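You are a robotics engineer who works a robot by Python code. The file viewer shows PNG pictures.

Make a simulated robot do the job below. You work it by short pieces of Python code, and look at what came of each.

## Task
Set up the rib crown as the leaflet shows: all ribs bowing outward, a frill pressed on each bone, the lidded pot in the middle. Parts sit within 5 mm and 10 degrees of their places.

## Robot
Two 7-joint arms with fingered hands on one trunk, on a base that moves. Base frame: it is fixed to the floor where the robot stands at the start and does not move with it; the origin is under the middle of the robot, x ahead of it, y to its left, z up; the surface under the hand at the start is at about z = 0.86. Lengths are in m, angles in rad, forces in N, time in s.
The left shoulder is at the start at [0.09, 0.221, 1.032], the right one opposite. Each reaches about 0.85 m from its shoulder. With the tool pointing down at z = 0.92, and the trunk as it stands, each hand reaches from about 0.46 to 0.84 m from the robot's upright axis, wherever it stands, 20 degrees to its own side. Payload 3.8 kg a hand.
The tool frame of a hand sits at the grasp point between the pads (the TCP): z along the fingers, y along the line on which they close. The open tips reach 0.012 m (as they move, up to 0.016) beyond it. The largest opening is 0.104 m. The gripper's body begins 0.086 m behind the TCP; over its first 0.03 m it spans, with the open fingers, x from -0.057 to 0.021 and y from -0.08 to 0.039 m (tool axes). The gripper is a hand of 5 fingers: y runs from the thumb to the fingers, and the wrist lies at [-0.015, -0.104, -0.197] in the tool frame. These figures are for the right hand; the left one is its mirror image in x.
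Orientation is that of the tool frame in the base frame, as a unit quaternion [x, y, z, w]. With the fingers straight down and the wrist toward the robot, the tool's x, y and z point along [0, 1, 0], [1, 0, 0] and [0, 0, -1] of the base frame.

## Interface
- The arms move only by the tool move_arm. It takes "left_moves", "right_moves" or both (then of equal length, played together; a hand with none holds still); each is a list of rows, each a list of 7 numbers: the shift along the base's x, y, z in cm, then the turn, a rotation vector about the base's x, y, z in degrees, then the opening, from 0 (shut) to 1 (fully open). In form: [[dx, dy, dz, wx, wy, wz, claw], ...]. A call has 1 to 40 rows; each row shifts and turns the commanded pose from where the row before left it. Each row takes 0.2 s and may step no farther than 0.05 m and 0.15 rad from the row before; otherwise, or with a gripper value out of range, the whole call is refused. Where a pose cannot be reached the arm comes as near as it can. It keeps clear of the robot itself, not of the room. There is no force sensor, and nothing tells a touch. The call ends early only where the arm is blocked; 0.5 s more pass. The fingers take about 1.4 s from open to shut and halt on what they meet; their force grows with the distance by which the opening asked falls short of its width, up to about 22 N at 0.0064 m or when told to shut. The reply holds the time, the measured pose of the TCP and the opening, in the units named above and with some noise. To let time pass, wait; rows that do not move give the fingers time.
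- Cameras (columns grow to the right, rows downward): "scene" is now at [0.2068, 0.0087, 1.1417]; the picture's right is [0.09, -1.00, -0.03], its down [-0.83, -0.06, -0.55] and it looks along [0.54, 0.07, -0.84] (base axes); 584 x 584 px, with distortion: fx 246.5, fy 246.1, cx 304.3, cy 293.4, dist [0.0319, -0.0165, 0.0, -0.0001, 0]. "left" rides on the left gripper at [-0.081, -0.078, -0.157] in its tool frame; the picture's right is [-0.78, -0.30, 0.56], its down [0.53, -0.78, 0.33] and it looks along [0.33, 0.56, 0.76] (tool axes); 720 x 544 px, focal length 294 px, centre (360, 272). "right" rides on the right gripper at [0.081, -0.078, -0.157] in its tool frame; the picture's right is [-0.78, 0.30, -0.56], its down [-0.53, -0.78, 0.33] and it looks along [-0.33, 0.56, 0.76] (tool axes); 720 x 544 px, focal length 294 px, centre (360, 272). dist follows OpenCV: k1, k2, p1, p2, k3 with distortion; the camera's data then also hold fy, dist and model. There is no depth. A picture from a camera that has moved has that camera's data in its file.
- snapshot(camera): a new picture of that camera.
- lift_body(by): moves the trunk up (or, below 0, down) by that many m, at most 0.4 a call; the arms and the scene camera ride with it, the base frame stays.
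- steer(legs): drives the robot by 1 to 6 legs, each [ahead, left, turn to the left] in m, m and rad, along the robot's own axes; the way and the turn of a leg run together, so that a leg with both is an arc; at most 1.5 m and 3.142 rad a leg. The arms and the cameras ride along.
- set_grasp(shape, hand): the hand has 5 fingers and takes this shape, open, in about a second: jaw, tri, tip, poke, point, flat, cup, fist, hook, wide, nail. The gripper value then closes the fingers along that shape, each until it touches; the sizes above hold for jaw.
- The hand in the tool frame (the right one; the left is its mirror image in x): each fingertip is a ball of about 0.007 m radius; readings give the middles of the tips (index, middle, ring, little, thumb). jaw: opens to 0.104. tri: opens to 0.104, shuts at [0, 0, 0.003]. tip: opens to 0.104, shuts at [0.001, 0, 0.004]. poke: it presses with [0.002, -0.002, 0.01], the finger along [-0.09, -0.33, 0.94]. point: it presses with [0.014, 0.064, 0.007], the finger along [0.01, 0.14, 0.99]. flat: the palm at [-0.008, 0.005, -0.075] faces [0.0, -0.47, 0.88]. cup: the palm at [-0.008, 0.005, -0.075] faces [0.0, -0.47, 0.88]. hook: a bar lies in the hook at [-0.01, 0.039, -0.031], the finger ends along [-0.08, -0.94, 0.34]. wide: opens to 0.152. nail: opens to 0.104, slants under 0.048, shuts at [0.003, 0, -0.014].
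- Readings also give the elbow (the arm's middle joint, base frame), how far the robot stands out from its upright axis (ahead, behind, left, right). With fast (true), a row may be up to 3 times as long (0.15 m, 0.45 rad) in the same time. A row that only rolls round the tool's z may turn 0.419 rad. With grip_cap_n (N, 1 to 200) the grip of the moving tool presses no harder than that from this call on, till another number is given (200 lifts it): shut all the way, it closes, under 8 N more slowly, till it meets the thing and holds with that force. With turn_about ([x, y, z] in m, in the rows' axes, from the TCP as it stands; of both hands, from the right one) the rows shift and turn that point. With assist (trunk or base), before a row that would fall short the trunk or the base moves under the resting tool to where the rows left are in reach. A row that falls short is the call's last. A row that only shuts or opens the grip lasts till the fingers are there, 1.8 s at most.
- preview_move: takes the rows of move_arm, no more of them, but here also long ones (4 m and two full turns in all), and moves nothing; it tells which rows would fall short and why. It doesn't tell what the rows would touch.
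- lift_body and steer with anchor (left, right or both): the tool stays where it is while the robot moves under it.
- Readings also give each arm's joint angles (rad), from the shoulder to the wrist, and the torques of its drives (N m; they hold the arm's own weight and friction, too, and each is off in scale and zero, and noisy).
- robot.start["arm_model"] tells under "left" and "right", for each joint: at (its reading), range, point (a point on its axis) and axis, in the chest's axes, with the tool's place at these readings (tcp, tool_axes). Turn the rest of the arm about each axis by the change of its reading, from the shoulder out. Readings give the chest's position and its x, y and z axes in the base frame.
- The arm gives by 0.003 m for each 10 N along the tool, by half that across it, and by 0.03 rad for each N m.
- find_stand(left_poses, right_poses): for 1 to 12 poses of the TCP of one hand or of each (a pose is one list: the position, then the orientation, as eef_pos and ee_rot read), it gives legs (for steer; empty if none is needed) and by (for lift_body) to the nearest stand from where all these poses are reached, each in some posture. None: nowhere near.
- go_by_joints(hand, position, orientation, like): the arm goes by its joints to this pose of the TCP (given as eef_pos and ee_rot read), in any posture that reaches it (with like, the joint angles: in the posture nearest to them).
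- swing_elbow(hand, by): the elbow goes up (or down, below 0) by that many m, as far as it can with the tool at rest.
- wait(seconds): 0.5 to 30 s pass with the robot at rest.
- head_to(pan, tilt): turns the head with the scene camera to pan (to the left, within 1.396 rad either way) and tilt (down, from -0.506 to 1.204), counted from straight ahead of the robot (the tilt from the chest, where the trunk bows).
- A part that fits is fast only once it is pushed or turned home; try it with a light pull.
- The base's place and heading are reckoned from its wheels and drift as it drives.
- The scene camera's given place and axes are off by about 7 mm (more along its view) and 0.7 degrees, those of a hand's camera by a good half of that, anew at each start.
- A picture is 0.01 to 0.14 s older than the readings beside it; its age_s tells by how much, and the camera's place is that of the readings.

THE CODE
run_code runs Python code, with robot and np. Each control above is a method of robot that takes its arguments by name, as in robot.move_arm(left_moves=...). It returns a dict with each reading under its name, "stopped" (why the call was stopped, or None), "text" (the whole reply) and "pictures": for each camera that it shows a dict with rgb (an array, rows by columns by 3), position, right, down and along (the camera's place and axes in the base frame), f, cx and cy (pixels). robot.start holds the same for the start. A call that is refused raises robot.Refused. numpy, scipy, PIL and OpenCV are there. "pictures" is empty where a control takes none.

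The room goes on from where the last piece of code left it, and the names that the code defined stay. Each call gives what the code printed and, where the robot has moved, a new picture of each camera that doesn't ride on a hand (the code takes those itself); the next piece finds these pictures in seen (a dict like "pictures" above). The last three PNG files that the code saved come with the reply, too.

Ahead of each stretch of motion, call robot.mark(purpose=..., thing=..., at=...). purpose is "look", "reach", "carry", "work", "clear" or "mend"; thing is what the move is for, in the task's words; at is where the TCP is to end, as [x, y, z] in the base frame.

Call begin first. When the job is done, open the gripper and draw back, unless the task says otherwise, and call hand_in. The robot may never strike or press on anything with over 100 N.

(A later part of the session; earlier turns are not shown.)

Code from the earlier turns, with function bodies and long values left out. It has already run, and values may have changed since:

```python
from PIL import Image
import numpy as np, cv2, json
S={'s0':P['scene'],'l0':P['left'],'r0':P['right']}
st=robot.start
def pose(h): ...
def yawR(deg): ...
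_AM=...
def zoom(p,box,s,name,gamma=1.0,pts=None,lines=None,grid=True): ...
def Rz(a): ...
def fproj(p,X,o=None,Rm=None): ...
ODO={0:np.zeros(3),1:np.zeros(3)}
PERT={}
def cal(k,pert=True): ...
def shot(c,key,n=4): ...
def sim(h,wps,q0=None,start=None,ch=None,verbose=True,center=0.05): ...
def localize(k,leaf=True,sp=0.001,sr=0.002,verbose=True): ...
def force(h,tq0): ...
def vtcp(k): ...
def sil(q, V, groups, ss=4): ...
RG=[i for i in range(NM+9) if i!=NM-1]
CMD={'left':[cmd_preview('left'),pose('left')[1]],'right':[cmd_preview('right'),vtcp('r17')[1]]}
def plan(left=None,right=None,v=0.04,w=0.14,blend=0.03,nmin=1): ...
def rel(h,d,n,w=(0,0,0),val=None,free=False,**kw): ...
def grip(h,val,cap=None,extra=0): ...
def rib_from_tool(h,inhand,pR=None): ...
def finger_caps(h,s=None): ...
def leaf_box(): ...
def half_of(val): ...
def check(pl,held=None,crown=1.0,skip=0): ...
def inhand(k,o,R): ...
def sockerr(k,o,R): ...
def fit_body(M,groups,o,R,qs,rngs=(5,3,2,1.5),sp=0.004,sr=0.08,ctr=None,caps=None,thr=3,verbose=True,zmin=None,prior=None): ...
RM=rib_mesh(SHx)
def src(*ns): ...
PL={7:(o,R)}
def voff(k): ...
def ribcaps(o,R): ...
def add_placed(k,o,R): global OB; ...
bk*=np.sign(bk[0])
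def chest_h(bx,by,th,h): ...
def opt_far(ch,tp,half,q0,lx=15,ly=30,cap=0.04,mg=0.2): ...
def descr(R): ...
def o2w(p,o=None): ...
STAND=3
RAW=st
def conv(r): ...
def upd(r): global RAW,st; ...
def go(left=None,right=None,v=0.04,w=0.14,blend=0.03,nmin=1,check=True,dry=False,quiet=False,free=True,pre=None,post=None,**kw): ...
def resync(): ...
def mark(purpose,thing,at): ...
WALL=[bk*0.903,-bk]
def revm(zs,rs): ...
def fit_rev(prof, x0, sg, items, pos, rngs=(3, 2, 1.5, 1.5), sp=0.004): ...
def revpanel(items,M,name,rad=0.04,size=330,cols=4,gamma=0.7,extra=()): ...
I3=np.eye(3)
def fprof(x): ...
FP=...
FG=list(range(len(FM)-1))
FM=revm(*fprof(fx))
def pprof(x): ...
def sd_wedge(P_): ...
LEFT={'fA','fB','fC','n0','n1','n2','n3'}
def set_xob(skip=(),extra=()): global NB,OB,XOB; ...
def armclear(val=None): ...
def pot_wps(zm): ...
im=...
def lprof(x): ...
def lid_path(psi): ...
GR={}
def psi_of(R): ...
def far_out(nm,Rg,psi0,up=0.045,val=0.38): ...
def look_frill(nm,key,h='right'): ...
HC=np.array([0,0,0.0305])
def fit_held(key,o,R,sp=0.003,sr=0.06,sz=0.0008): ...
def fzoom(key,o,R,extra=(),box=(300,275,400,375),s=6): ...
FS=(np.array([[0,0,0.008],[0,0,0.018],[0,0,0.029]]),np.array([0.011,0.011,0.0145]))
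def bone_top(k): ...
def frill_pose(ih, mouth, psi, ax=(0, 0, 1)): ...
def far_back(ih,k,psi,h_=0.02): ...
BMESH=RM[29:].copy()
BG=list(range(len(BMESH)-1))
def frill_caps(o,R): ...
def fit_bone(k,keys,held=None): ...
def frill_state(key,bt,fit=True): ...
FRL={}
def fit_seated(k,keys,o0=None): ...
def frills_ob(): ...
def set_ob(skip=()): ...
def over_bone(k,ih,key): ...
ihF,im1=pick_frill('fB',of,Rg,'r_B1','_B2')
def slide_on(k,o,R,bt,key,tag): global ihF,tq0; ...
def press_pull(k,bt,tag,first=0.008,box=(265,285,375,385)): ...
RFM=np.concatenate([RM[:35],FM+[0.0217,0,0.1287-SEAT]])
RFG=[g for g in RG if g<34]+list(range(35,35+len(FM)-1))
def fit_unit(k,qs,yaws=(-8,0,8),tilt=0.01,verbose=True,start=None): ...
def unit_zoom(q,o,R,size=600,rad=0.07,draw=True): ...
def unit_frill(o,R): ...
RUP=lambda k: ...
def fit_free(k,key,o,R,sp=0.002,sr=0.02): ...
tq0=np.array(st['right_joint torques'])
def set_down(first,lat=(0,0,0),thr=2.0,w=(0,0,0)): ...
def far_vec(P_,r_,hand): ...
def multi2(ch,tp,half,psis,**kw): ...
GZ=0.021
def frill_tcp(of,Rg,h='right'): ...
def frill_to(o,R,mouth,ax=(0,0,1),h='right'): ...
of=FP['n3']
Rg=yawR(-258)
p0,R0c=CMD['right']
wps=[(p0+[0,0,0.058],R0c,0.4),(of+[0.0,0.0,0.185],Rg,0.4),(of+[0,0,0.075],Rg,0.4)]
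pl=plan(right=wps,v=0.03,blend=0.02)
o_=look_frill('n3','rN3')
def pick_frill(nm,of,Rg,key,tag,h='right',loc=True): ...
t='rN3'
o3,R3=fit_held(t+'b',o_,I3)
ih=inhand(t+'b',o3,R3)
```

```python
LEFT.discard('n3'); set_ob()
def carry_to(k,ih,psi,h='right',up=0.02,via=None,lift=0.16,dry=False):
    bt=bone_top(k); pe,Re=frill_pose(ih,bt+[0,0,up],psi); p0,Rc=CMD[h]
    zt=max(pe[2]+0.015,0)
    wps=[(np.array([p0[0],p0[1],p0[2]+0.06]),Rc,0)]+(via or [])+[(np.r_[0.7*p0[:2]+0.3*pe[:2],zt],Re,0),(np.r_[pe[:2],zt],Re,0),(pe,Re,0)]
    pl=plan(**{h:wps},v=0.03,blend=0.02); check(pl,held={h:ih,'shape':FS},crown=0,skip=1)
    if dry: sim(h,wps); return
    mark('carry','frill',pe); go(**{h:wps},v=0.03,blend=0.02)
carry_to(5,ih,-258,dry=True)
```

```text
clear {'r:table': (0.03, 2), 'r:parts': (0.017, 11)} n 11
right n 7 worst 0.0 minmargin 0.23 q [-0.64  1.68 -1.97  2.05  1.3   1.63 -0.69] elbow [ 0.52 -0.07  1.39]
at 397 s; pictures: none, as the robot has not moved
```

```python
carry_to(5,ih,-258); armclear()
o,R,bt,im=over_bone(5,ih,'rO5'); Image.fromarray(im).save('a.png')
```

```text
clear {'r:table': (0.03, 2), 'r:parts': (0.017, 11)} n 11
right n 11 err mm [-0.3 -0.4  0.9] deg [-0.1 -0.3 -0.2] w 0.0079 q [-0.64  1.68 -1.98  2.06  1.3   1.64 -0.7 ]
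  arm clear {'parts': 0.027} elbow [ 0.52  -0.068  1.394] q [-0.64  1.68 -1.98  2.06  1.3   1.64 -0.7 ]
  shift mm [0.3 1.2 0.1] rot deg [-2.3  2.   0. ] [(16, 0.26)]
  shift mm [-0.4  0.1  0. ] rot deg [-0.1 -0.  -0. ] [(43, 0.48)]
  mouth-bone mm [-0.4 -2.6 21. ] tilt [1.7 2.4] bone vs stored [-0.4  0.1  0. ] w 0.0079
at 400 s; pictures: scene, a.png
```

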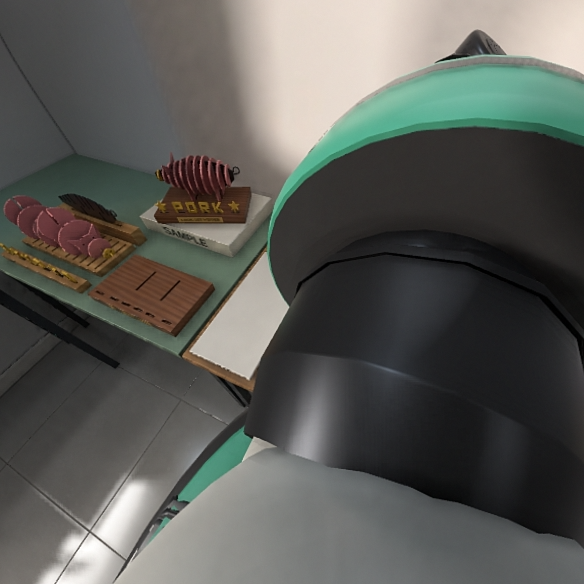

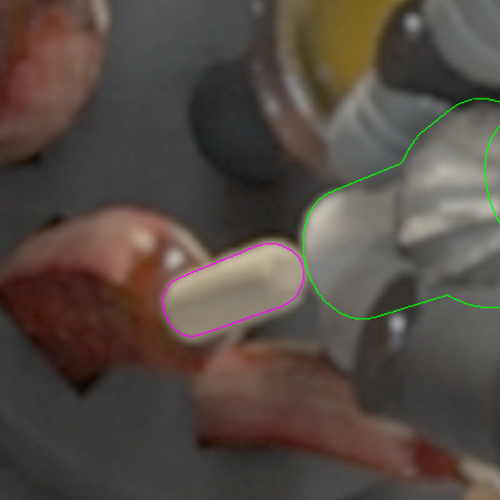

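```python
def over_bone(k,ih,key,h='right'):
    shot(h,key,2); q=localize(key,verbose=False); o,R=rib_from_tool(h,ih,vtcp(key)); o,R=fit_held(key,o,R)
    ob_,Rb_=fit_bone(k,[key],(o,R)); bt=ob_+Rb_@[0.0217,0,0.1287]
    print('  mouth-bone mm',((o-bt)*1000).round(1),'tilt',np.degrees(R[:2,2]).round(1),'bone vs stored',((bt-bone_top(k))*1000).round(1),'w',st[h+'_grip_width'])
    return o,R,bt,fzoom(key,o,R,extra=[(c,(255,0,255)) for c in sil(q,BMESH@Rb_.T+ob_,BG)[3]],box=hbox(h,(280,275,400,385)),s=5)
def hbox(h,b): return b if h=='right' else (720-b[2],b[1],720-b[0],b[3])
def frill_state(key,bt,fit=True,h='right'):
    shot(h,key,1); localize(key,verbose=False); o,R=rib_from_tool(h,ihF,vtcp(key)); s_=''
    if fit:
        o2,R2=fit_body(FM,FG,o,R,[cal(key)],sp=0.002,sr=np.array([0.05,0.05,0.001]),ctr=HC,rngs=(2,1.5),verbose=False); s_=' fitted '+str(((o2-bt)*1000).round(1))+str(np.degrees(R2[:2,2]).round(1))
    print('  mouth-bone',((o-bt)*1000).round(1),s_,'w',st[h+'_grip_width']); return o,R
def slide_on(k,o,R,bt,key,tag,h='right'):
    global ihF,tq0
    ihF=inhand(key,o,R); wp=[(*frill_to(o,R,bt+[0,0,h_],h=h),0) for h_ in (0.008,0.003)]; pe=frill_to(o,R,bt+[0,0,-0.011],h=h)
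    mark('work','frill pressed on its bone',pe[0]+[0,0,-0.006])
    go(**{h:wp+[(*pe,0)]},v=0.006,w=0.05,blend=0.003,free=False,check=False,quiet=True)
    err=(pose(h)[0]-CMD[h][0])*1000; print('  err',err.round(1))
    o,R=frill_state(h[0]+tag,bt,h=h); tq0=np.array(st[h+'_joint torques']); return o,R,err
def press(k,bt,tag,first=0.008,h='right',cap=15):
    rel(h,[0,0,-first],2,grip_cap_n=cap); F_=force(h,tq0); print('  force',F_.round(1)); tot=first
    for i in range(4):
        if F_[2]>10.5: break
        d=float(np.clip((12.5-F_[2])/2200,0.0015,0.004)); rel(h,[0,0,-d],1); tot+=d; F_=force(h,tq0); print('  force',F_.round(1))
    frill_state(h[0]+tag+'p',bt,h=h); return F_
def pull(k,bt,tag,F_,h='right',w=(0,0,0),lat=(0,0,0)):
    mark('work','frill (light pull)',pose(h)[0]+[0,0,0.005])
    rel(h,np.array(lat)+[0,0,F_[2]/2200+0.0055],3,w=w); print('  force',force(h,tq0).round(1))
    frill_state(h[0]+tag+'u',bt,h=h)
    ims=[zoom(S[h[0]+tag+x],hbox(h,(270,275,400,395)),5,None,0.6,grid=False) for x in 'pu']
    for im in ims:
        for t in range(0,650,50): cv2.line(im,(t,0),(t,10),(0,255,255))
    Image.fromarray(np.hstack(ims)).save('a.png')
def set_down(first,lat=(0,0,0),thr=2.0,w=(0,0,0),h='right'):
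    t0=np.array(st[h+'_joint torques']); rel(h,np.array(lat)+[0,0,-first],2,w=w); t1=np.array(st[h+'_joint torques']); print('  force',force(h,t0).round(1))
    for i in range(4):
        rel(h,[0,0,-0.002],1); F_=force(h,t1); print('  force',F_.round(1))
        if F_[2]>thr: break
tqA=np.array(st['right_joint torques'])
o,R,err=slide_on(5,o,R,bt,'rO5','S5'); print(force('right',tqA).round(1))
Image.fromarray(fzoom('rS5',o,R,box=(270,275,400,395),s=6)).save('a.png')
```

```text
err [-0.9 -0.9 -0.2]
  mouth-bone [  0.1  -0.2 -12.1]  fitted [  0.    0.2 -12.2][ 0.2 -0.2] w 0.0077
[-0.2  0.3 -0.1]
at 402 s; pictures: scene, a.png
```

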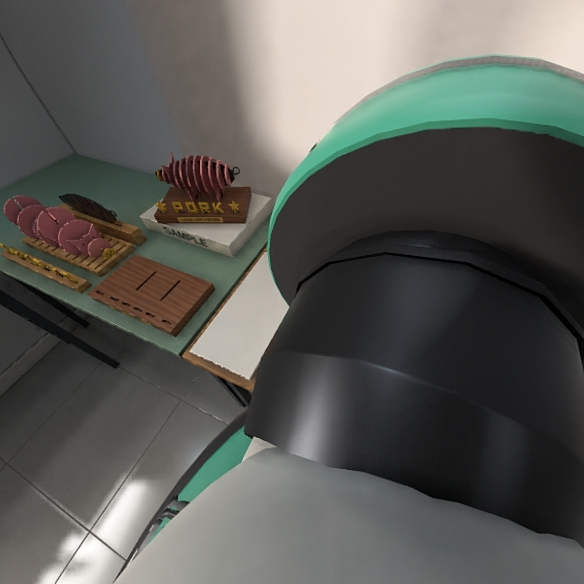

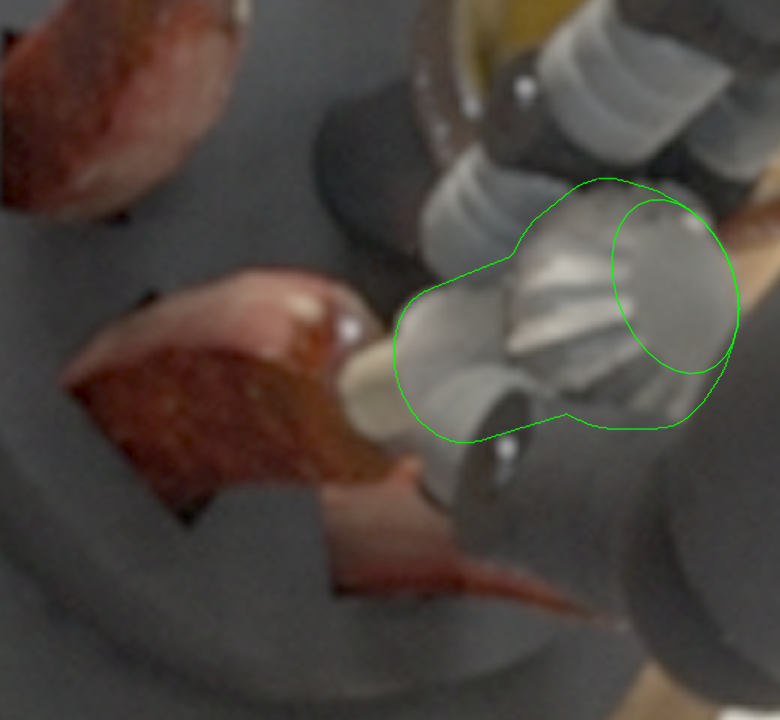

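```python
F_=press(5,bt,'S5',first=0.008)
if F_[2]>10: pull(5,bt,'S5',F_)
```

```text
right moved mm [ 0.5  0.6 -6.5] deg [ 0.   0.  -0.1] w 0.0079 None
  force [-0.2 -1.1  3.4]
right moved mm [-2.1 -1.4 -2.7] deg [0. 0. 0.] w 0.0075 None
  force [-1.1 -1.6  9.9]
right moved mm [0.7 0.6 0.7] deg [0. 0. 0.] w 0.0069 None
  force [-0.6 -1.2 12.4]
  mouth-bone [ -1.3  -0.5 -20.9]  fitted [ -3.5   1.5 -20.4][2.  0.2] w 0.0069
right moved mm [1.4 1.7 5. ] deg [ 0.  -0.1 -0.1] w 0.0064 None
  force [ 0.5  0.7 -1.8]
  mouth-bone [  0.5   0.1 -15.4]  fitted [  1.4   0.6 -13.7][0.9 0.3] w 0.0064
at 405 s; pictures: scene, a.png
```

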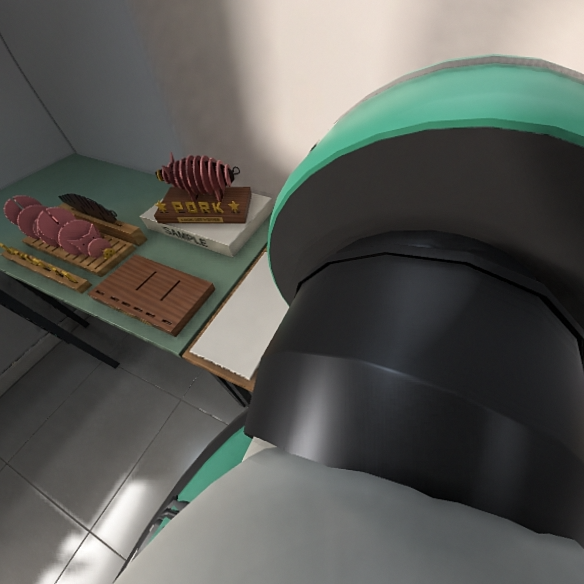

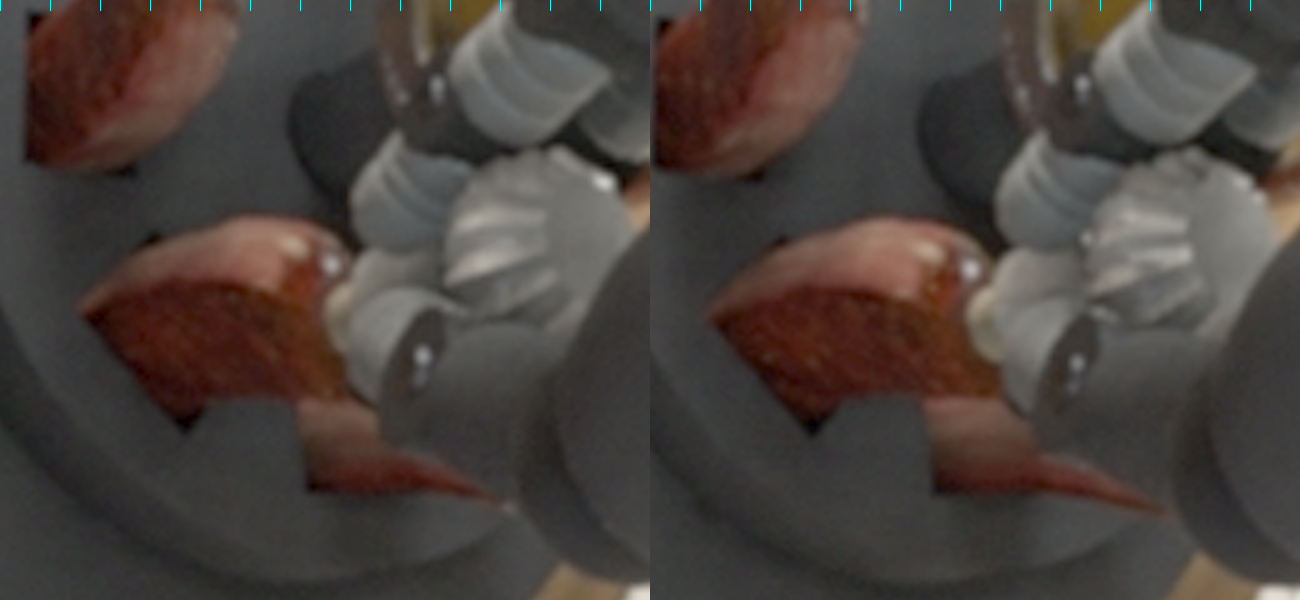

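```python
print(RM.shape,len(RG),RFM.shape,len(RFG))
def fit_rib(k,key,held,start=None,sp=(0.002,0.002,0.004),sr=0.02,verbose=True):
    q=cal(key); cp=finger_caps('left',q['st'])+finger_caps('right',q['st'])+frill_caps(*held)+[c for j in PL if j!=k for c in ribcaps(*PL[j])]
    o,R=start or PL[k]
    o,R=fit_body(RM,RG,o,R,[q],sp=np.array(sp),sr=np.array([sr,sr,0.05]),ctr=[0,0,0.03],zmin=0.896,caps=cp,rngs=(4,3,2,1.5),verbose=False)
    if verbose: print(key,end=''); sockerr(k,o,R); print('   bone top',((o+R@[0.0217,0,0.1287]-bone_top(k))*1000).round(1))
    return o,R
ims=[]
for key in ('rO5','rS5','rS5p','rS5u'):
    held=rib_from_tool('right',ihF,vtcp(key))
    o_r,R_r=fit_rib(5,key,held); q=cal(key)
    ims.append(zoom(q,(265,290,365,385),6,None,0.6,grid=False,lines=sil(q,RM@R_r.T+o_r,RG)[3]))
Image.fromarray(np.vstack([np.hstack(ims[:2]),np.hstack(ims[2:])])).save('a.png')
```

```text
(39, 28, 3) 37 (44, 28, 3) 41
rO5  in socket frame mm (r,t,u) [  4.7  -1.9 -13.3] rot deg [ 0.5 -0.2  1.1]
   bone top [-3.3 -4.9 10.5]
rS5  in socket frame mm (r,t,u) [  1.5  -1.4 -20.2] rot deg [-0.3 -0.7  1.1]
   bone top [-0.6 -1.1  3.8]
rS5p  in socket frame mm (r,t,u) [  3.4  -2.6 -18.3] rot deg [-0.6 -0.5  1.3]
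   bone top [-1.3 -3.1  5.6]
rS5u  in socket frame mm (r,t,u) [  0.2  -1.3 -20.9] rot deg [-0.3 -0.6  1.8]
   bone top [0.  0.1 3. ]
at 405 s; pictures: a.png
```

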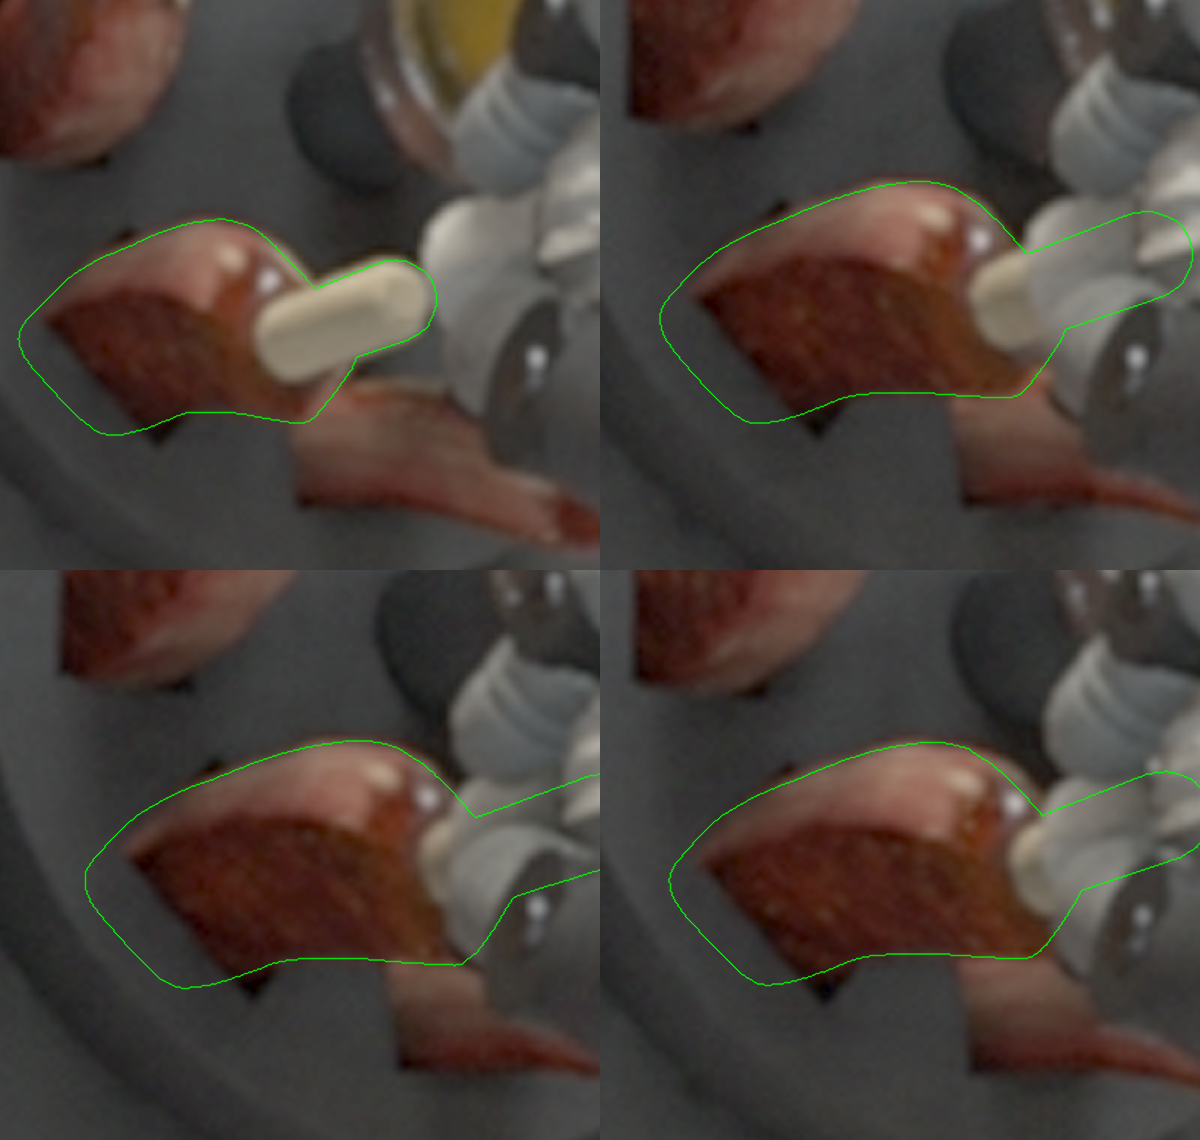

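```python
mark('work','frill (set the rib back down)',pose('right')[0]+[0,0,-0.004])
set_down(0.003,lat=(-0.0004,-0.0002,0))
mark('clear','frill on bone 5',pose('right')[0]+[0,0,0.05])
grip('right',0.4,cap=10)
shot('right','rS5o',3); q=localize('rS5o',verbose=False)
o5,R5=fit_unit(5,[q],tilt=0.03); Image.fromarray(unit_zoom(q,o5,R5,size=700)).save('a.png')
```

```text
right moved mm [ 0.5 -0.9 -3.7] deg [0. 0. 0.] w 0.0076 None
  force [-0.1 -0.2  0.4]
right moved mm [-1.5 -0.5  0.3] deg [0. 0. 0.] w 0.0079 None
  force [0.6 0.2 2.2]
right grip 0.4 w 0.0419 tips [[0.0094, 0.0277, 0.0039], [-0.0079, 0.0275, 0.0035], [0.0006, -0.0287, 0.0034]] None
5  in socket frame mm (r,t,u) [ -0.1  -2.  -23.9] rot deg [-0.7 -0.1  2.5]
at 408 s; pictures: scene, a.png
```

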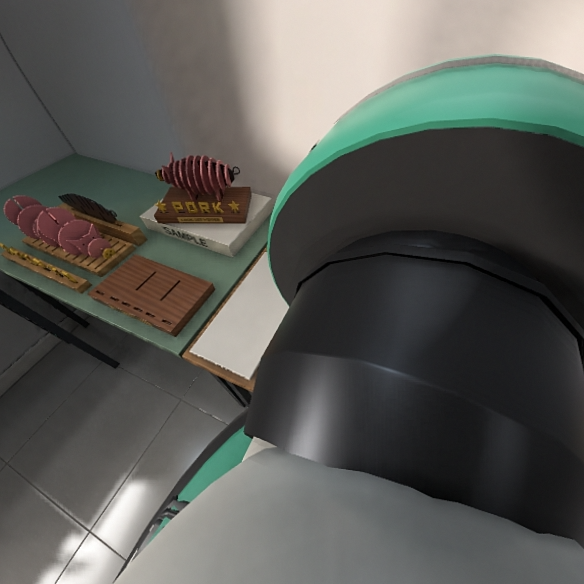

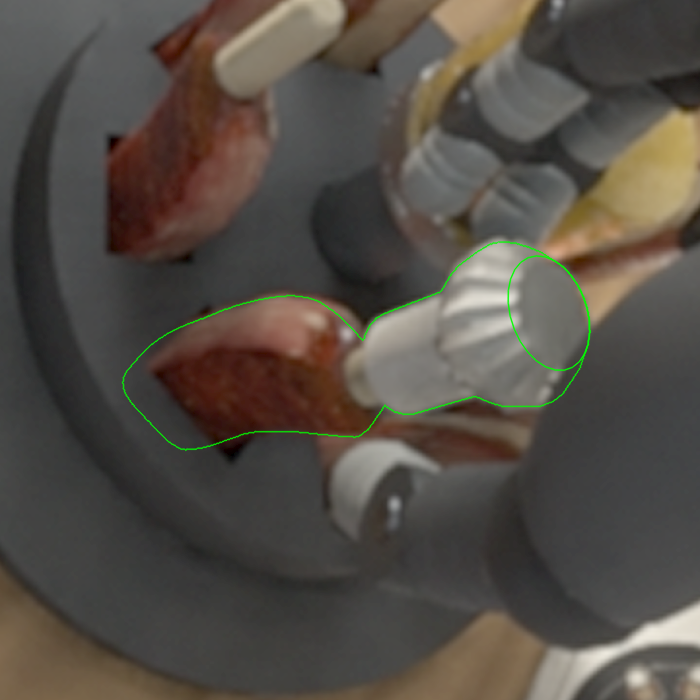

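```python
add_placed(5,o5,R5); FRL[5]=unit_frill(o5,R5); set_ob()
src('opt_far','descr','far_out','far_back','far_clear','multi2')
print([k for k in GR if k[0]=='fC'])
```

```text
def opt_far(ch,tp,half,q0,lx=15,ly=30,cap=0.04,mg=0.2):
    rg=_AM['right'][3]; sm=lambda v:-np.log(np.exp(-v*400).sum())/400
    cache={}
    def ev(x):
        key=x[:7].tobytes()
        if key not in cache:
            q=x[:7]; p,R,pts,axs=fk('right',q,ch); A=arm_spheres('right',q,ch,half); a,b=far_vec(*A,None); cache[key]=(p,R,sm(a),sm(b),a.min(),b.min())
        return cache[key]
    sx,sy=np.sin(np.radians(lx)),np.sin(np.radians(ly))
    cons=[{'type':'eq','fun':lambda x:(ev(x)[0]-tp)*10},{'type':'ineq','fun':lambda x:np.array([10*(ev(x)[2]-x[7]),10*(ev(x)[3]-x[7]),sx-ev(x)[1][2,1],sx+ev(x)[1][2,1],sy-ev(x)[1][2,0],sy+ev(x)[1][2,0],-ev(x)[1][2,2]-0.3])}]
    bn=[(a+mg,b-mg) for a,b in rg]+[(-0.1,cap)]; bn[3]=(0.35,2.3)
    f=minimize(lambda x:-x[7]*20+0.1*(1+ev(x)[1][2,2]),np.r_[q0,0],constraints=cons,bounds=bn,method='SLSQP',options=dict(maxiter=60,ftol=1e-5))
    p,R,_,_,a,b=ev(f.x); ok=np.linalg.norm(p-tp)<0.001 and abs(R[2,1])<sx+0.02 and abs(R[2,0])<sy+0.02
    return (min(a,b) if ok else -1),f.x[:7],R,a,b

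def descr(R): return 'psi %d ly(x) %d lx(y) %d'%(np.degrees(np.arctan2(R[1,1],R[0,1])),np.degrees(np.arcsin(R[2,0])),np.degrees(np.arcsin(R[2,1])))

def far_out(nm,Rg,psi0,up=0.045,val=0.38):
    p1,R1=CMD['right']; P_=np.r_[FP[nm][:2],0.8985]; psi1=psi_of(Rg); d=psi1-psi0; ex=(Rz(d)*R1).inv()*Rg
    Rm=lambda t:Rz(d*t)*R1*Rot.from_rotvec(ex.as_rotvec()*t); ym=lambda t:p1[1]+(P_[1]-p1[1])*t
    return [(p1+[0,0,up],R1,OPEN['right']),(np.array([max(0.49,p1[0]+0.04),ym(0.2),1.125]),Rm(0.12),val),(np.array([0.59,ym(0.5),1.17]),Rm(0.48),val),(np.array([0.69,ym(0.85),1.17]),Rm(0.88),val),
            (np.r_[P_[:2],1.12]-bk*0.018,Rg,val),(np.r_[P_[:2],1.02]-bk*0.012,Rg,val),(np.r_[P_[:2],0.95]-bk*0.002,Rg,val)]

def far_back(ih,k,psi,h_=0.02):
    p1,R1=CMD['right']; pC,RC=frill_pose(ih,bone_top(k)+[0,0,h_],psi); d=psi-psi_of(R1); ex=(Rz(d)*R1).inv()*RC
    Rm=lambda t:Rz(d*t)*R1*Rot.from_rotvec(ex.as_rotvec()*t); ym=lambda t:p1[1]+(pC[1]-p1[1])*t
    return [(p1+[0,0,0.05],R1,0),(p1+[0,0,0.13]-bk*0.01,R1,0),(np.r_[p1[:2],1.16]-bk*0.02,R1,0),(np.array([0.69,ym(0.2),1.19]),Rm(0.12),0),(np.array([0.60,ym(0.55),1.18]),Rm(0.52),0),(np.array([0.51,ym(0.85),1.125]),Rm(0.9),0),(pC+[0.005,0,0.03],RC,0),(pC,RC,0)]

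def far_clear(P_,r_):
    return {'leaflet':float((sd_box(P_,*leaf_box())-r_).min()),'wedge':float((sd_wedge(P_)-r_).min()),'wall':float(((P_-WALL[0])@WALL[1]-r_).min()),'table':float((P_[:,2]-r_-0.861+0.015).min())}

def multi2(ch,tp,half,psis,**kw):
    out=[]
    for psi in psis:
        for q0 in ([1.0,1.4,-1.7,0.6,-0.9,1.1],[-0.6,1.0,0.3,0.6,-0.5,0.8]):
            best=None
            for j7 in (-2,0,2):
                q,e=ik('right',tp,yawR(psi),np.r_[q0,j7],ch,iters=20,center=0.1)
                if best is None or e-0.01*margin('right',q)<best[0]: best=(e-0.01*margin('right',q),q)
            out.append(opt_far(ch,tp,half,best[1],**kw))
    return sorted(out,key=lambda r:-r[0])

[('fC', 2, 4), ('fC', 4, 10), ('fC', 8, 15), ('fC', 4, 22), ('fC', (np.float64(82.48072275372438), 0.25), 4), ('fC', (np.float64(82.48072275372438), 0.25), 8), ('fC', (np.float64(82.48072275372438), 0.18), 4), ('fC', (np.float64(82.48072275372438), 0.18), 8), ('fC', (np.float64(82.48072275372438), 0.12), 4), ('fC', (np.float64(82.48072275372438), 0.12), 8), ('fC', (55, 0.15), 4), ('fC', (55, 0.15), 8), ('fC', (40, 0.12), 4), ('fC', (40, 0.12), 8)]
at 408 s; pictures: none, as the robot has not moved
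```

```python
for k in GR:
    if k[0]=='fC':
        v=GR[k]; v=v if isinstance(v,list) else [v]
        for r_ in v[:2]: print(k[1:],round(r_[0],3),np.round(r_[1],2),descr(r_[2]),round(r_[3],3),round(r_[4],3))
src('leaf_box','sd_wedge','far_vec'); print(WALL,bk,leaf_box()); print(_AM['right'][3].round(2))
print([k for k in S if 'f' in k.lower()[:3] or k.startswith('rA') or k.startswith('rB')])
```

```text
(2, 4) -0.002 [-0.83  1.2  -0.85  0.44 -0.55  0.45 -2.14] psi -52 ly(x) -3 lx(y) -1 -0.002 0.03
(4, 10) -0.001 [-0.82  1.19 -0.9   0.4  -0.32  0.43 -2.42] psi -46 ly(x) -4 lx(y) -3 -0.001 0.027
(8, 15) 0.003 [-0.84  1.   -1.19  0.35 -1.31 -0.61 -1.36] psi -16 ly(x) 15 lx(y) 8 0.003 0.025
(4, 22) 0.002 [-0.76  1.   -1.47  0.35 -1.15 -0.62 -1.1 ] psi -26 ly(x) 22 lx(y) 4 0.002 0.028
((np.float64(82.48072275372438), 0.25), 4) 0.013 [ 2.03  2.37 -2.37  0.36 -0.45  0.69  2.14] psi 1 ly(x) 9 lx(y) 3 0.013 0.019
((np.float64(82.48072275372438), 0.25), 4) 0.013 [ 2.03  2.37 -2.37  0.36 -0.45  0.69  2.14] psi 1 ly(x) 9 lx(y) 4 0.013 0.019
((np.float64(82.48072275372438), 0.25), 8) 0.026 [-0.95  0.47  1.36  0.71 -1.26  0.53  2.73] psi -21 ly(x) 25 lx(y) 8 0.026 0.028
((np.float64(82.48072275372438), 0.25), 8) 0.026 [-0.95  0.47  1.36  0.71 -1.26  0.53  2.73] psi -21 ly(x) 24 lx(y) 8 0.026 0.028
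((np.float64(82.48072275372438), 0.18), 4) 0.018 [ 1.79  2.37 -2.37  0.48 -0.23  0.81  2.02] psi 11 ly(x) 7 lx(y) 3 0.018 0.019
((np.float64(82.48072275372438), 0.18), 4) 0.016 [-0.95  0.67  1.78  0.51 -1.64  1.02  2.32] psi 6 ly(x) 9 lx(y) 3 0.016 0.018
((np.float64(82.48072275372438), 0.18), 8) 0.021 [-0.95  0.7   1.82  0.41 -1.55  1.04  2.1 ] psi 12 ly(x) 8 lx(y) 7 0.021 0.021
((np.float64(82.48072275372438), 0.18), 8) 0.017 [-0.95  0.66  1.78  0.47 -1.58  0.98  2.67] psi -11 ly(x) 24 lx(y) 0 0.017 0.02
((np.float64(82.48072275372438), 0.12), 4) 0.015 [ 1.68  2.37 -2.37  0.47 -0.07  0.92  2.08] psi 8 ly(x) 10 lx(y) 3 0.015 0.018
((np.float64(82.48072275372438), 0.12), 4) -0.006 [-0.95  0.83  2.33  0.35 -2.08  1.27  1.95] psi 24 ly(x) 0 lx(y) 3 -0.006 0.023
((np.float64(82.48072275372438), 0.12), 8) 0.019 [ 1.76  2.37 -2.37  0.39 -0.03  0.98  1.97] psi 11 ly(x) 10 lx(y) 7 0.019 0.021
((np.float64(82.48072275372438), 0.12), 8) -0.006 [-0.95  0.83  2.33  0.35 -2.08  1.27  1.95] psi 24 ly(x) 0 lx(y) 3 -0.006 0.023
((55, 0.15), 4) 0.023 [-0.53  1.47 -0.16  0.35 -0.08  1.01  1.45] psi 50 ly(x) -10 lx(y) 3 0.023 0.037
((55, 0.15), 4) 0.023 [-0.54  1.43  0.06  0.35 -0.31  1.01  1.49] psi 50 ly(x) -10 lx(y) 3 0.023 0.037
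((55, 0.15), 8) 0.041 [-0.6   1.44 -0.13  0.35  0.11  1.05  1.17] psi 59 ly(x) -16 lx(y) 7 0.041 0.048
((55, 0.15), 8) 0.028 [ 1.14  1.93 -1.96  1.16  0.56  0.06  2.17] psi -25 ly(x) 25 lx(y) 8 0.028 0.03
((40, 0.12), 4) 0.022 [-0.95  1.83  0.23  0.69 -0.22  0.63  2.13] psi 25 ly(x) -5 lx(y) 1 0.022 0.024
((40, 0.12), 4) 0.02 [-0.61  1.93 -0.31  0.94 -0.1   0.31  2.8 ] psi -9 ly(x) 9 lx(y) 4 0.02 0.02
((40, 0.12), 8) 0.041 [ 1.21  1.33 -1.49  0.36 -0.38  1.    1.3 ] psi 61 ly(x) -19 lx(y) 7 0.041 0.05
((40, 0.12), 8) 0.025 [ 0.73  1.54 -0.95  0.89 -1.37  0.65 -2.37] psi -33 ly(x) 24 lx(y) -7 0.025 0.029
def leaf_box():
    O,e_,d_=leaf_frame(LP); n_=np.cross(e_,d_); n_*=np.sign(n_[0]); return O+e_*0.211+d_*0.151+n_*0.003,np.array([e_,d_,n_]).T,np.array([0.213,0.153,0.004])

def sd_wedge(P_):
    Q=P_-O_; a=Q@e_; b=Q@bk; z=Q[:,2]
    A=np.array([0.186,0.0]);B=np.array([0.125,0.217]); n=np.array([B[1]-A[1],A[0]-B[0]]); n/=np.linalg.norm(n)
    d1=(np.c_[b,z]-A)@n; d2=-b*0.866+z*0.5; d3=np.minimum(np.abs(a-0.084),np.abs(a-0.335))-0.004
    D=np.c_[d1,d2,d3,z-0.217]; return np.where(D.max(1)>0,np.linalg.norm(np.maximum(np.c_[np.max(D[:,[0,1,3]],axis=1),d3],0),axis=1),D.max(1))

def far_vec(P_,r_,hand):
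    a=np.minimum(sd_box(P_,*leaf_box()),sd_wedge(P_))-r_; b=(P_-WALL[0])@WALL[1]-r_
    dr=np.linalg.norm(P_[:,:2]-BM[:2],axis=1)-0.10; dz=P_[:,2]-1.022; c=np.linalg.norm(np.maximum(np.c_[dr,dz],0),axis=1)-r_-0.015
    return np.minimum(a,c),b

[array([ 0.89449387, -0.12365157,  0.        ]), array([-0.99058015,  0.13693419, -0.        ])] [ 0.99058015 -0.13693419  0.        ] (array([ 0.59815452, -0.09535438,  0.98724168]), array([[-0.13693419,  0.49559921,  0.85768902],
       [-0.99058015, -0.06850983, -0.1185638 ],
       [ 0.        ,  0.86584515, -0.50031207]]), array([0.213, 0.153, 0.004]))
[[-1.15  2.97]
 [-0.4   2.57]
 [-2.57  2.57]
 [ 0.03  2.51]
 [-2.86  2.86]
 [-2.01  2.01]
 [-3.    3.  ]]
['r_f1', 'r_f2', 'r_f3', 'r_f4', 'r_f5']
at 408 s; pictures: none, as the robot has not moved
```

```python
out=[]
for k,p in S.items():
    try:
        q=cal(k); uv=fproj(q,FP['fC']+[0,0,0.02]); d=(FP['fC']-q['position'])@q['along']
        if d>0 and 0<uv[0]<q['rgb'].shape[1] and 0<uv[1]<q['rgb'].shape[0] and q['position'][0]>0.45: out.append((k,q['position'].round(2).tolist(),uv.round()))
    except Exception as e: pass
for o_ in out: print(o_)
```

```text
('r0', [0.46, -0.12, 1.32], array([373., 279.]))
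('l1', [0.5, 0.25, 1.23], array([640.,  78.]))
('l2', [0.65, 0.3, 1.14], array([592., 206.]))
('r1', [0.46, -0.12, 1.46], array([337., 299.]))
('r_all8', [0.51, -0.05, 1.25], array([141.,  33.]))
('r_t1', [0.51, -0.06, 1.25], array([125.,  34.]))
('r_t3', [0.48, 0.4, 1.25], array([488., 147.]))
('r_f1', [0.82, -0.08, 1.32], array([277., 230.]))
('r_f2', [0.86, -0.12, 1.13], array([337., 198.]))
('r_f3', [0.86, -0.12, 1.07], array([369., 166.]))
('r_f4', [0.86, -0.12, 1.07], array([369., 166.]))
('r_f5', [0.84, -0.12, 1.35], array([269., 256.]))
('r_A1', [0.87, -0.04, 1.11], array([361., 133.]))
('r_A2', [0.87, -0.04, 1.06], array([391., 106.]))
('r_A3', [0.87, -0.04, 1.06], array([391., 106.]))
('r_B1', [0.85, -0.14, 1.11], array([382., 295.]))
('r_B2a', [0.85, -0.14, 1.06], array([418., 286.]))
('r_B2b', [0.85, -0.14, 1.06], array([418., 287.]))
at 408 s; pictures: none, as the robot has not moved
```

```python
Image.fromarray(np.hstack([S['r1']['rgb'],S['r_B1']['rgb']])).save('a.png')
Image.fromarray(np.hstack([S['r0']['rgb'],S['r_f5']['rgb']])).save('b.png')
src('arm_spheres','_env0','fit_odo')
```

```text
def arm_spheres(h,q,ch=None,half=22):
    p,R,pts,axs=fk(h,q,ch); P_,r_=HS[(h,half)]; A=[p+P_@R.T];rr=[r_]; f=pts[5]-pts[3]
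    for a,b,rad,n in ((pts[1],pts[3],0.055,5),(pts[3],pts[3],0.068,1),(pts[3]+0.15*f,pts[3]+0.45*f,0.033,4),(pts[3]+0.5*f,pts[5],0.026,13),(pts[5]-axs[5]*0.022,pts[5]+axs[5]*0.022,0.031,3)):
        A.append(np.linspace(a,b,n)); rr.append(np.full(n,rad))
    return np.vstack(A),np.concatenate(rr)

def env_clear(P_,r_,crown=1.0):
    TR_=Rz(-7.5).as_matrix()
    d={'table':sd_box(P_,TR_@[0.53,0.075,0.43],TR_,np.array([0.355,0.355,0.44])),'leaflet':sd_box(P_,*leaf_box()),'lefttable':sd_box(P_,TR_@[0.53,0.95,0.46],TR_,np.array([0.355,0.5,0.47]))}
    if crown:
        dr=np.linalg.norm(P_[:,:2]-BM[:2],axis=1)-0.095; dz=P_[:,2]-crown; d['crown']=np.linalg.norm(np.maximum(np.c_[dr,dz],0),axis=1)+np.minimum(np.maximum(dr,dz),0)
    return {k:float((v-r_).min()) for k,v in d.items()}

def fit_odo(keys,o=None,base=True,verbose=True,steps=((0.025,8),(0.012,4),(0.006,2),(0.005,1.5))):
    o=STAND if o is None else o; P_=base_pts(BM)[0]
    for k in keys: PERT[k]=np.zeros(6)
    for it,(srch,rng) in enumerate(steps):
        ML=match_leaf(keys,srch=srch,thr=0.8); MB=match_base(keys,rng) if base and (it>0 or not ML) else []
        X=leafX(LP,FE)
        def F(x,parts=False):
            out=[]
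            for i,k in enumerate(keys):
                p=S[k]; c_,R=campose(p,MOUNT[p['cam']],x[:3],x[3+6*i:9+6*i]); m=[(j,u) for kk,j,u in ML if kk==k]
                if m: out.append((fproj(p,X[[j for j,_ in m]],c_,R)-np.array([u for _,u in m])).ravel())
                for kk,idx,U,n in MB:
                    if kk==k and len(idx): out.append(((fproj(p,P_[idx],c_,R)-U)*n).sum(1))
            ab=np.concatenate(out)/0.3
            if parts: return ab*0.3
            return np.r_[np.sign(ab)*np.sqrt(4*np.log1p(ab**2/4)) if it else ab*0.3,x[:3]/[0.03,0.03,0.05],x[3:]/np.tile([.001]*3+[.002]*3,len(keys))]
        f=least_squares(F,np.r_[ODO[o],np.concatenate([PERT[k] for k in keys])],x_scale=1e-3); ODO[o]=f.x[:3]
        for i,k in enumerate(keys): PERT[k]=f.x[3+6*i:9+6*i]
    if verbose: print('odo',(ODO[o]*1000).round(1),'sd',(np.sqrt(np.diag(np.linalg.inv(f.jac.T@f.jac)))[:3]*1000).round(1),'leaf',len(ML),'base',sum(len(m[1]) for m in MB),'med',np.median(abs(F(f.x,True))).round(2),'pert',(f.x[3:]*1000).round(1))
at 408 s; pictures: a.png, b.png
```

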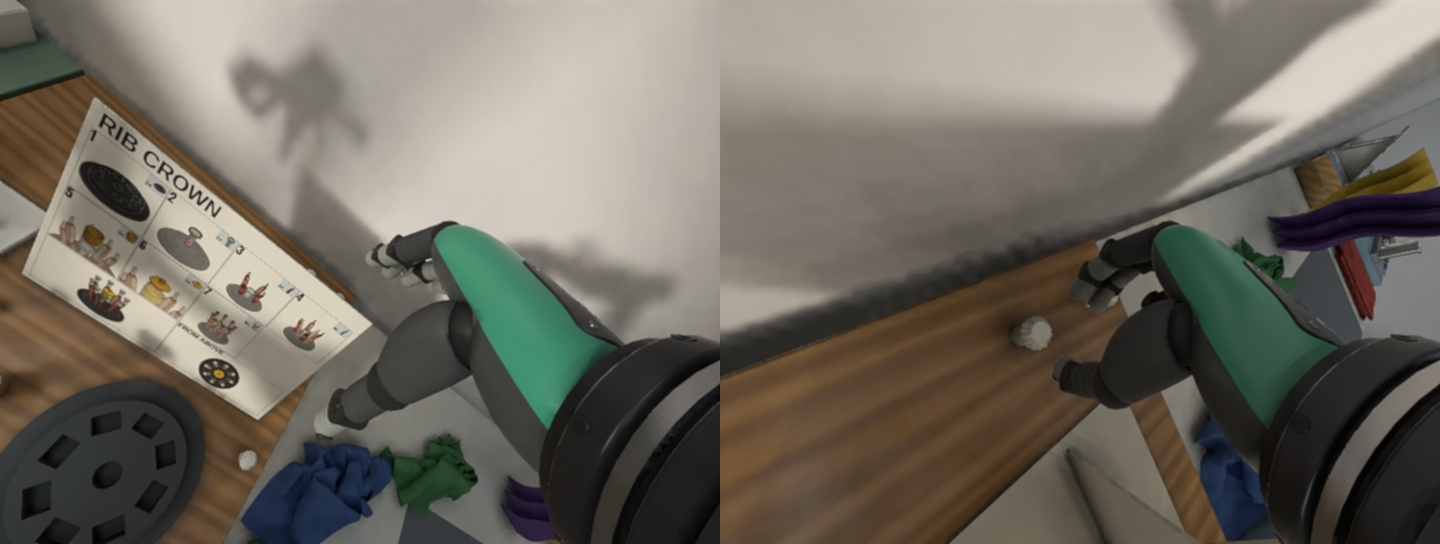

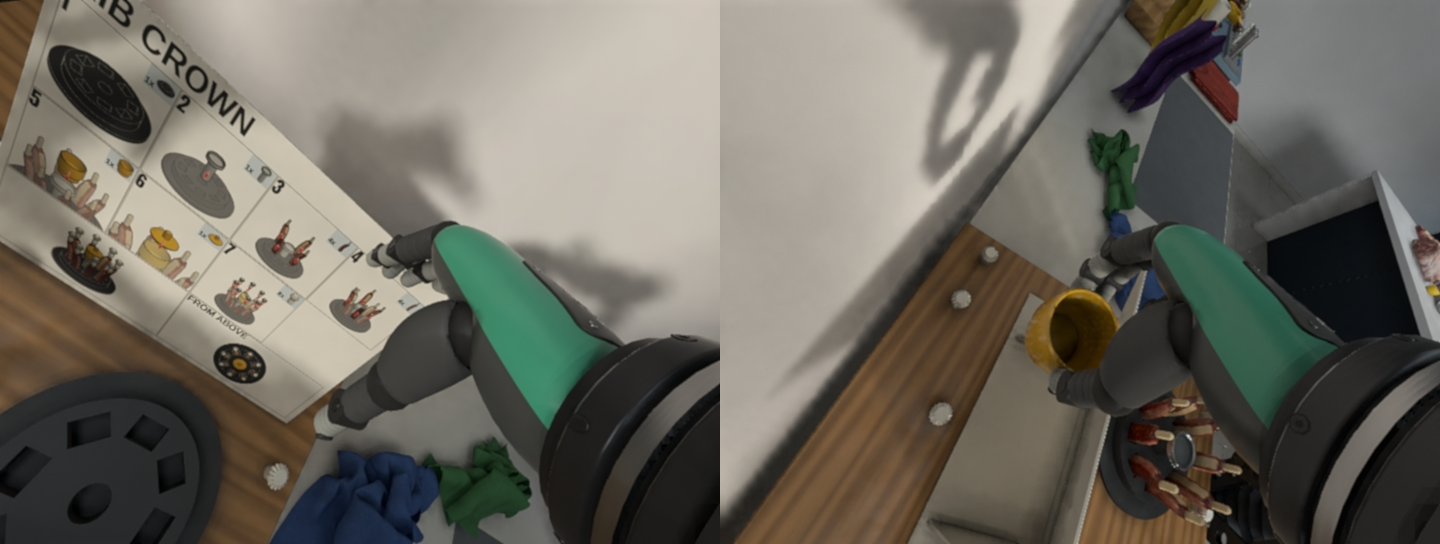

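```python
print(st['stands out'],st['trunk travel left (down, up)'],np.round(st['left_eef_pos'],3),np.round(st['left_joint angles'],2))
tp=FP['fC']+[0,0,GZ]
for (bx,by,th,h_) in [(-0.03,-0.01,55,0.15),(-0.035,-0.045,55,0.15),(-0.05,-0.05,45,0.15),(-0.02,-0.035,65,0.15),(-0.02,-0.035,65,0.2),(-0.035,-0.045,55,0.2),(-0.06,-0.05,35,0.15),(-0.06,-0.05,35,0.08),(-0.08,-0.04,15,0.08)]:
    ch=chest_h(bx,by,th,h_); best=None
    for q0 in ([-0.53,1.47,-0.16,0.35,-0.08,1.01,1.45],[1.21,1.33,-1.49,0.36,-0.38,1.,1.3],[-0.95,1.83,0.23,0.69,-0.22,0.63,2.13]):
        r_=opt_far(ch,tp,half_of(0.4),np.array(q0),lx=4,ly=10,cap=0.05)
        if best is None or r_[0]>best[0]: best=r_
    cor=np.array([bx,by])+Rz(th).as_matrix()[:2,:2]@[0.157+(0.15-h_)*0.3,-0.135]
    print((bx,by,th,h_),round(best[0],3),np.round(best[1],2),descr(best[2]),round(best[3],3),round(best[4],3),'corner bk',round(cor@bk[:2],3),'legs',[round(np.hypot(bx-a,by-b),3) for a,b in ((0.191,-0.253),(0.124,-0.317))])
```

```text
[0.6, 0.39, 0.409, 0.575] [-0.454, 0.003] [-0.054  0.536  1.215] [ 0.39  0.45 -0.06  1.58  1.64 -1.1   0.3 ]
(-0.03, -0.01, 55, 0.15) 0.022 [ 0.87  1.53 -2.11  0.35  0.55  1.03  1.34] psi 50 ly(x) -10 lx(y) 3 0.022 0.037 corner bk 0.163 legs [np.float64(0.328), np.float64(0.343)]
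(-0.035, -0.045, 55, 0.15) 0.036 [ 0.82  1.51 -1.84  0.35  0.31  1.06  1.33] psi 57 ly(x) -10 lx(y) 4 0.036 0.036 corner bk 0.163 legs [np.float64(0.307), np.float64(0.315)]
(-0.05, -0.05, 45, 0.15) 0.021 [-0.95  1.79  0.15  0.76 -0.26  0.51  2.21] psi 24 ly(x) -6 lx(y) 1 0.021 0.024 corner bk 0.16 legs [np.float64(0.315), np.float64(0.319)]
(-0.02, -0.035, 65, 0.15) 0.036 [ 2.11  1.96 -2.23  0.4  -0.65  1.13  1.43] psi 57 ly(x) -10 lx(y) 4 0.036 0.036 corner bk 0.16 legs [np.float64(0.303), np.float64(0.317)]
(-0.02, -0.035, 65, 0.2) 0.025 [-0.38  1.44 -1.46  0.35  1.16  1.06  1.17] psi 52 ly(x) -10 lx(y) 4 0.025 0.036 corner bk 0.156 legs [np.float64(0.303), np.float64(0.317)]
(-0.035, -0.045, 55, 0.2) 0.023 [-0.05  1.31 -0.04  0.4  -1.04  0.86  2.07] psi 32 ly(x) -3 lx(y) -1 0.023 0.026 corner bk 0.156 legs [np.float64(0.307), np.float64(0.315)]
(-0.06, -0.05, 35, 0.15) 0.021 [ 1.37  1.06 -1.66  0.35 -0.88  0.72  2.35] psi 23 ly(x) -5 lx(y) 2 0.021 0.024 corner bk 0.154 legs [np.float64(0.323), np.float64(0.324)]
(-0.06, -0.05, 35, 0.08) 0.023 [ 1.61  1.16 -1.59  0.35 -0.81  1.05  1.78] psi 51 ly(x) -10 lx(y) 4 0.023 0.037 corner bk 0.17 legs [np.float64(0.323), np.float64(0.324)]
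(-0.08, -0.04, 15, 0.08) -1 [-0.95  2.37  0.32  0.84  2.66  0.01  0.01] psi -13 ly(x) 10 lx(y) 30 -0.015 0.016 corner bk 0.143 legs [np.float64(0.345), np.float64(0.344)]
at 408 s; pictures: none, as the robot has not moved
```

```python
ims=[]
for key in ('rN3','rS5o'):
    q=cal(key); L_=[]
    a_=np.radians(np.arange(-180,-40,3)+82.5)
    for r_,z_,c_ in ((0.25,0.2,(0,255,0)),(0.32,0.2,(255,0,0))):
        X_=np.c_[0.0045+r_*np.cos(a_),-0.008+r_*np.sin(a_),np.full(len(a_),z_)]
        L_.append((fproj(q,X_),c_))
    for a,b in ((0.191,-0.253),(0.124,-0.317)): L_.append((fproj(q,np.array([[a,b,0],[a,b,0.4]])),(0,255,255)))
    ims.append(zoom(q,(0,0,300,300),2.2,None,0.5,grid=False,lines=L_))
Image.fromarray(np.hstack(ims)).save('a.png')
print([k for k in S if S[k]['cam']=='scene'][-25:])
```

```text
['s_s3', 's_r3', 's_h3', 's_h3b', 's_i3', 's_a6', 's_s6', 's_r6', 's_h2', 's_i2', 's_s4', 's_r4', 's_h1', 's_i1', 's_a0', 's_s0', 's_r0', 's_h0', 's_i0', 's_a2b', 's_s2', 's_r2', 's_r2b', 's_all8', 's_t2']
at 408 s; pictures: a.png
```

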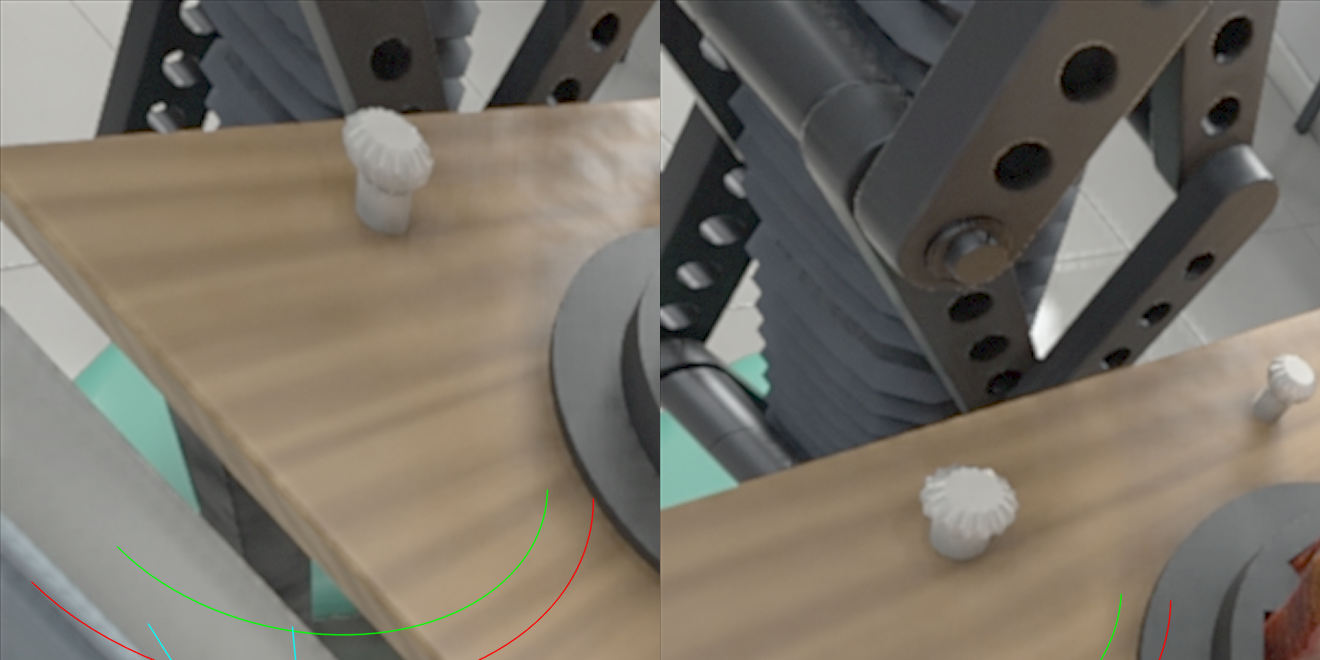

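```python
def leg_to(x,y,th):
    bx,by,b_th=base_now(); d=Rz(-b_th).as_matrix()[:2,:2]@np.array([x-bx,y-by]); t=np.radians(th-b_th)
    V=np.eye(2) if abs(t)<1e-6 else np.array([[np.sin(t)/t,-(1-np.cos(t))/t],[(1-np.cos(t))/t,np.sin(t)/t]])
    v=np.linalg.solve(V,d); return [float(v[0]),float(v[1]),float(t)]
def base_now():
    x,y,t=RAW['robot x, y, heading']; p=o2w(np.array([x,y,0.])); return p[0],p[1],np.degrees(t+ODO[STAND][2])
print(base_now(),RAW['robot x, y, heading'],leg_to(-0.03,-0.03,60))
ch=chest_h(-0.03,-0.03,60,0.15)
r_=opt_far(ch,FP['fC']+[0,0,GZ],half_of(0.4),np.array([0.82,1.51,-1.84,0.35,0.31,1.06,1.33]),lx=4,ly=10,cap=0.05); print(round(r_[0],3),np.round(r_[1],2),descr(r_[2]),r_[3:])
assert r_[0]>0.028 and abs(base_now()[2]-82.5)<0.3
p0,R0c=CMD['right']; mark('clear','frill on bone 5',p0+[0,0,0.09])
go(right=[(p0+[0,0,0.095],R0c,0.4)],v=0.03)
mark('reach','frill (the far one, behind the leaflet)',FP['fC']+[0,0,GZ])
r=robot.steer(legs=[leg_to(-0.03,-0.03,60)]); STAND=4; ODO[4]=ODO[3].copy(); upd(r); resync(); print(r['stopped'],base_now(),pose('right')[0].round(3))
shot('right','r_u1',3); shot('scene','s_u1',3); Image.fromarray(S['r_u1']['rgb']).save('a.png')
```

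```text
(np.float64(0.0045068183644146765), np.float64(-0.007761785976377076), np.float64(82.48072275372438)) [0.0059, -0.0119, 1.416] [-0.0323613654906551, 0.02568634631380263, -0.3923626302804967]
0.03 [-0.48  1.54 -1.03  0.36  0.83  1.11  1.24] psi 54 ly(x) -10 lx(y) 4 (np.float64(0.030017597616927905), np.float64(0.0362150722973478))
right n 5 err mm [-0.6 -0.5 -0.2] deg [-0.2  0.2 -0.2] w 0.0419 q [-0.61  1.74 -2.13  2.12  1.2   1.77 -0.75]
stopped in leg 1: the robot was blocked (the scanner: something stands in the base's way); the commanded pose is now the measured one (np.float64(-0.004016437925870698), np.float64(-0.015364686883932742), np.float64(76.17818700728533)) [ 0.323 -0.254  1.094]
at 412 s; pictures: scene, a.png
```

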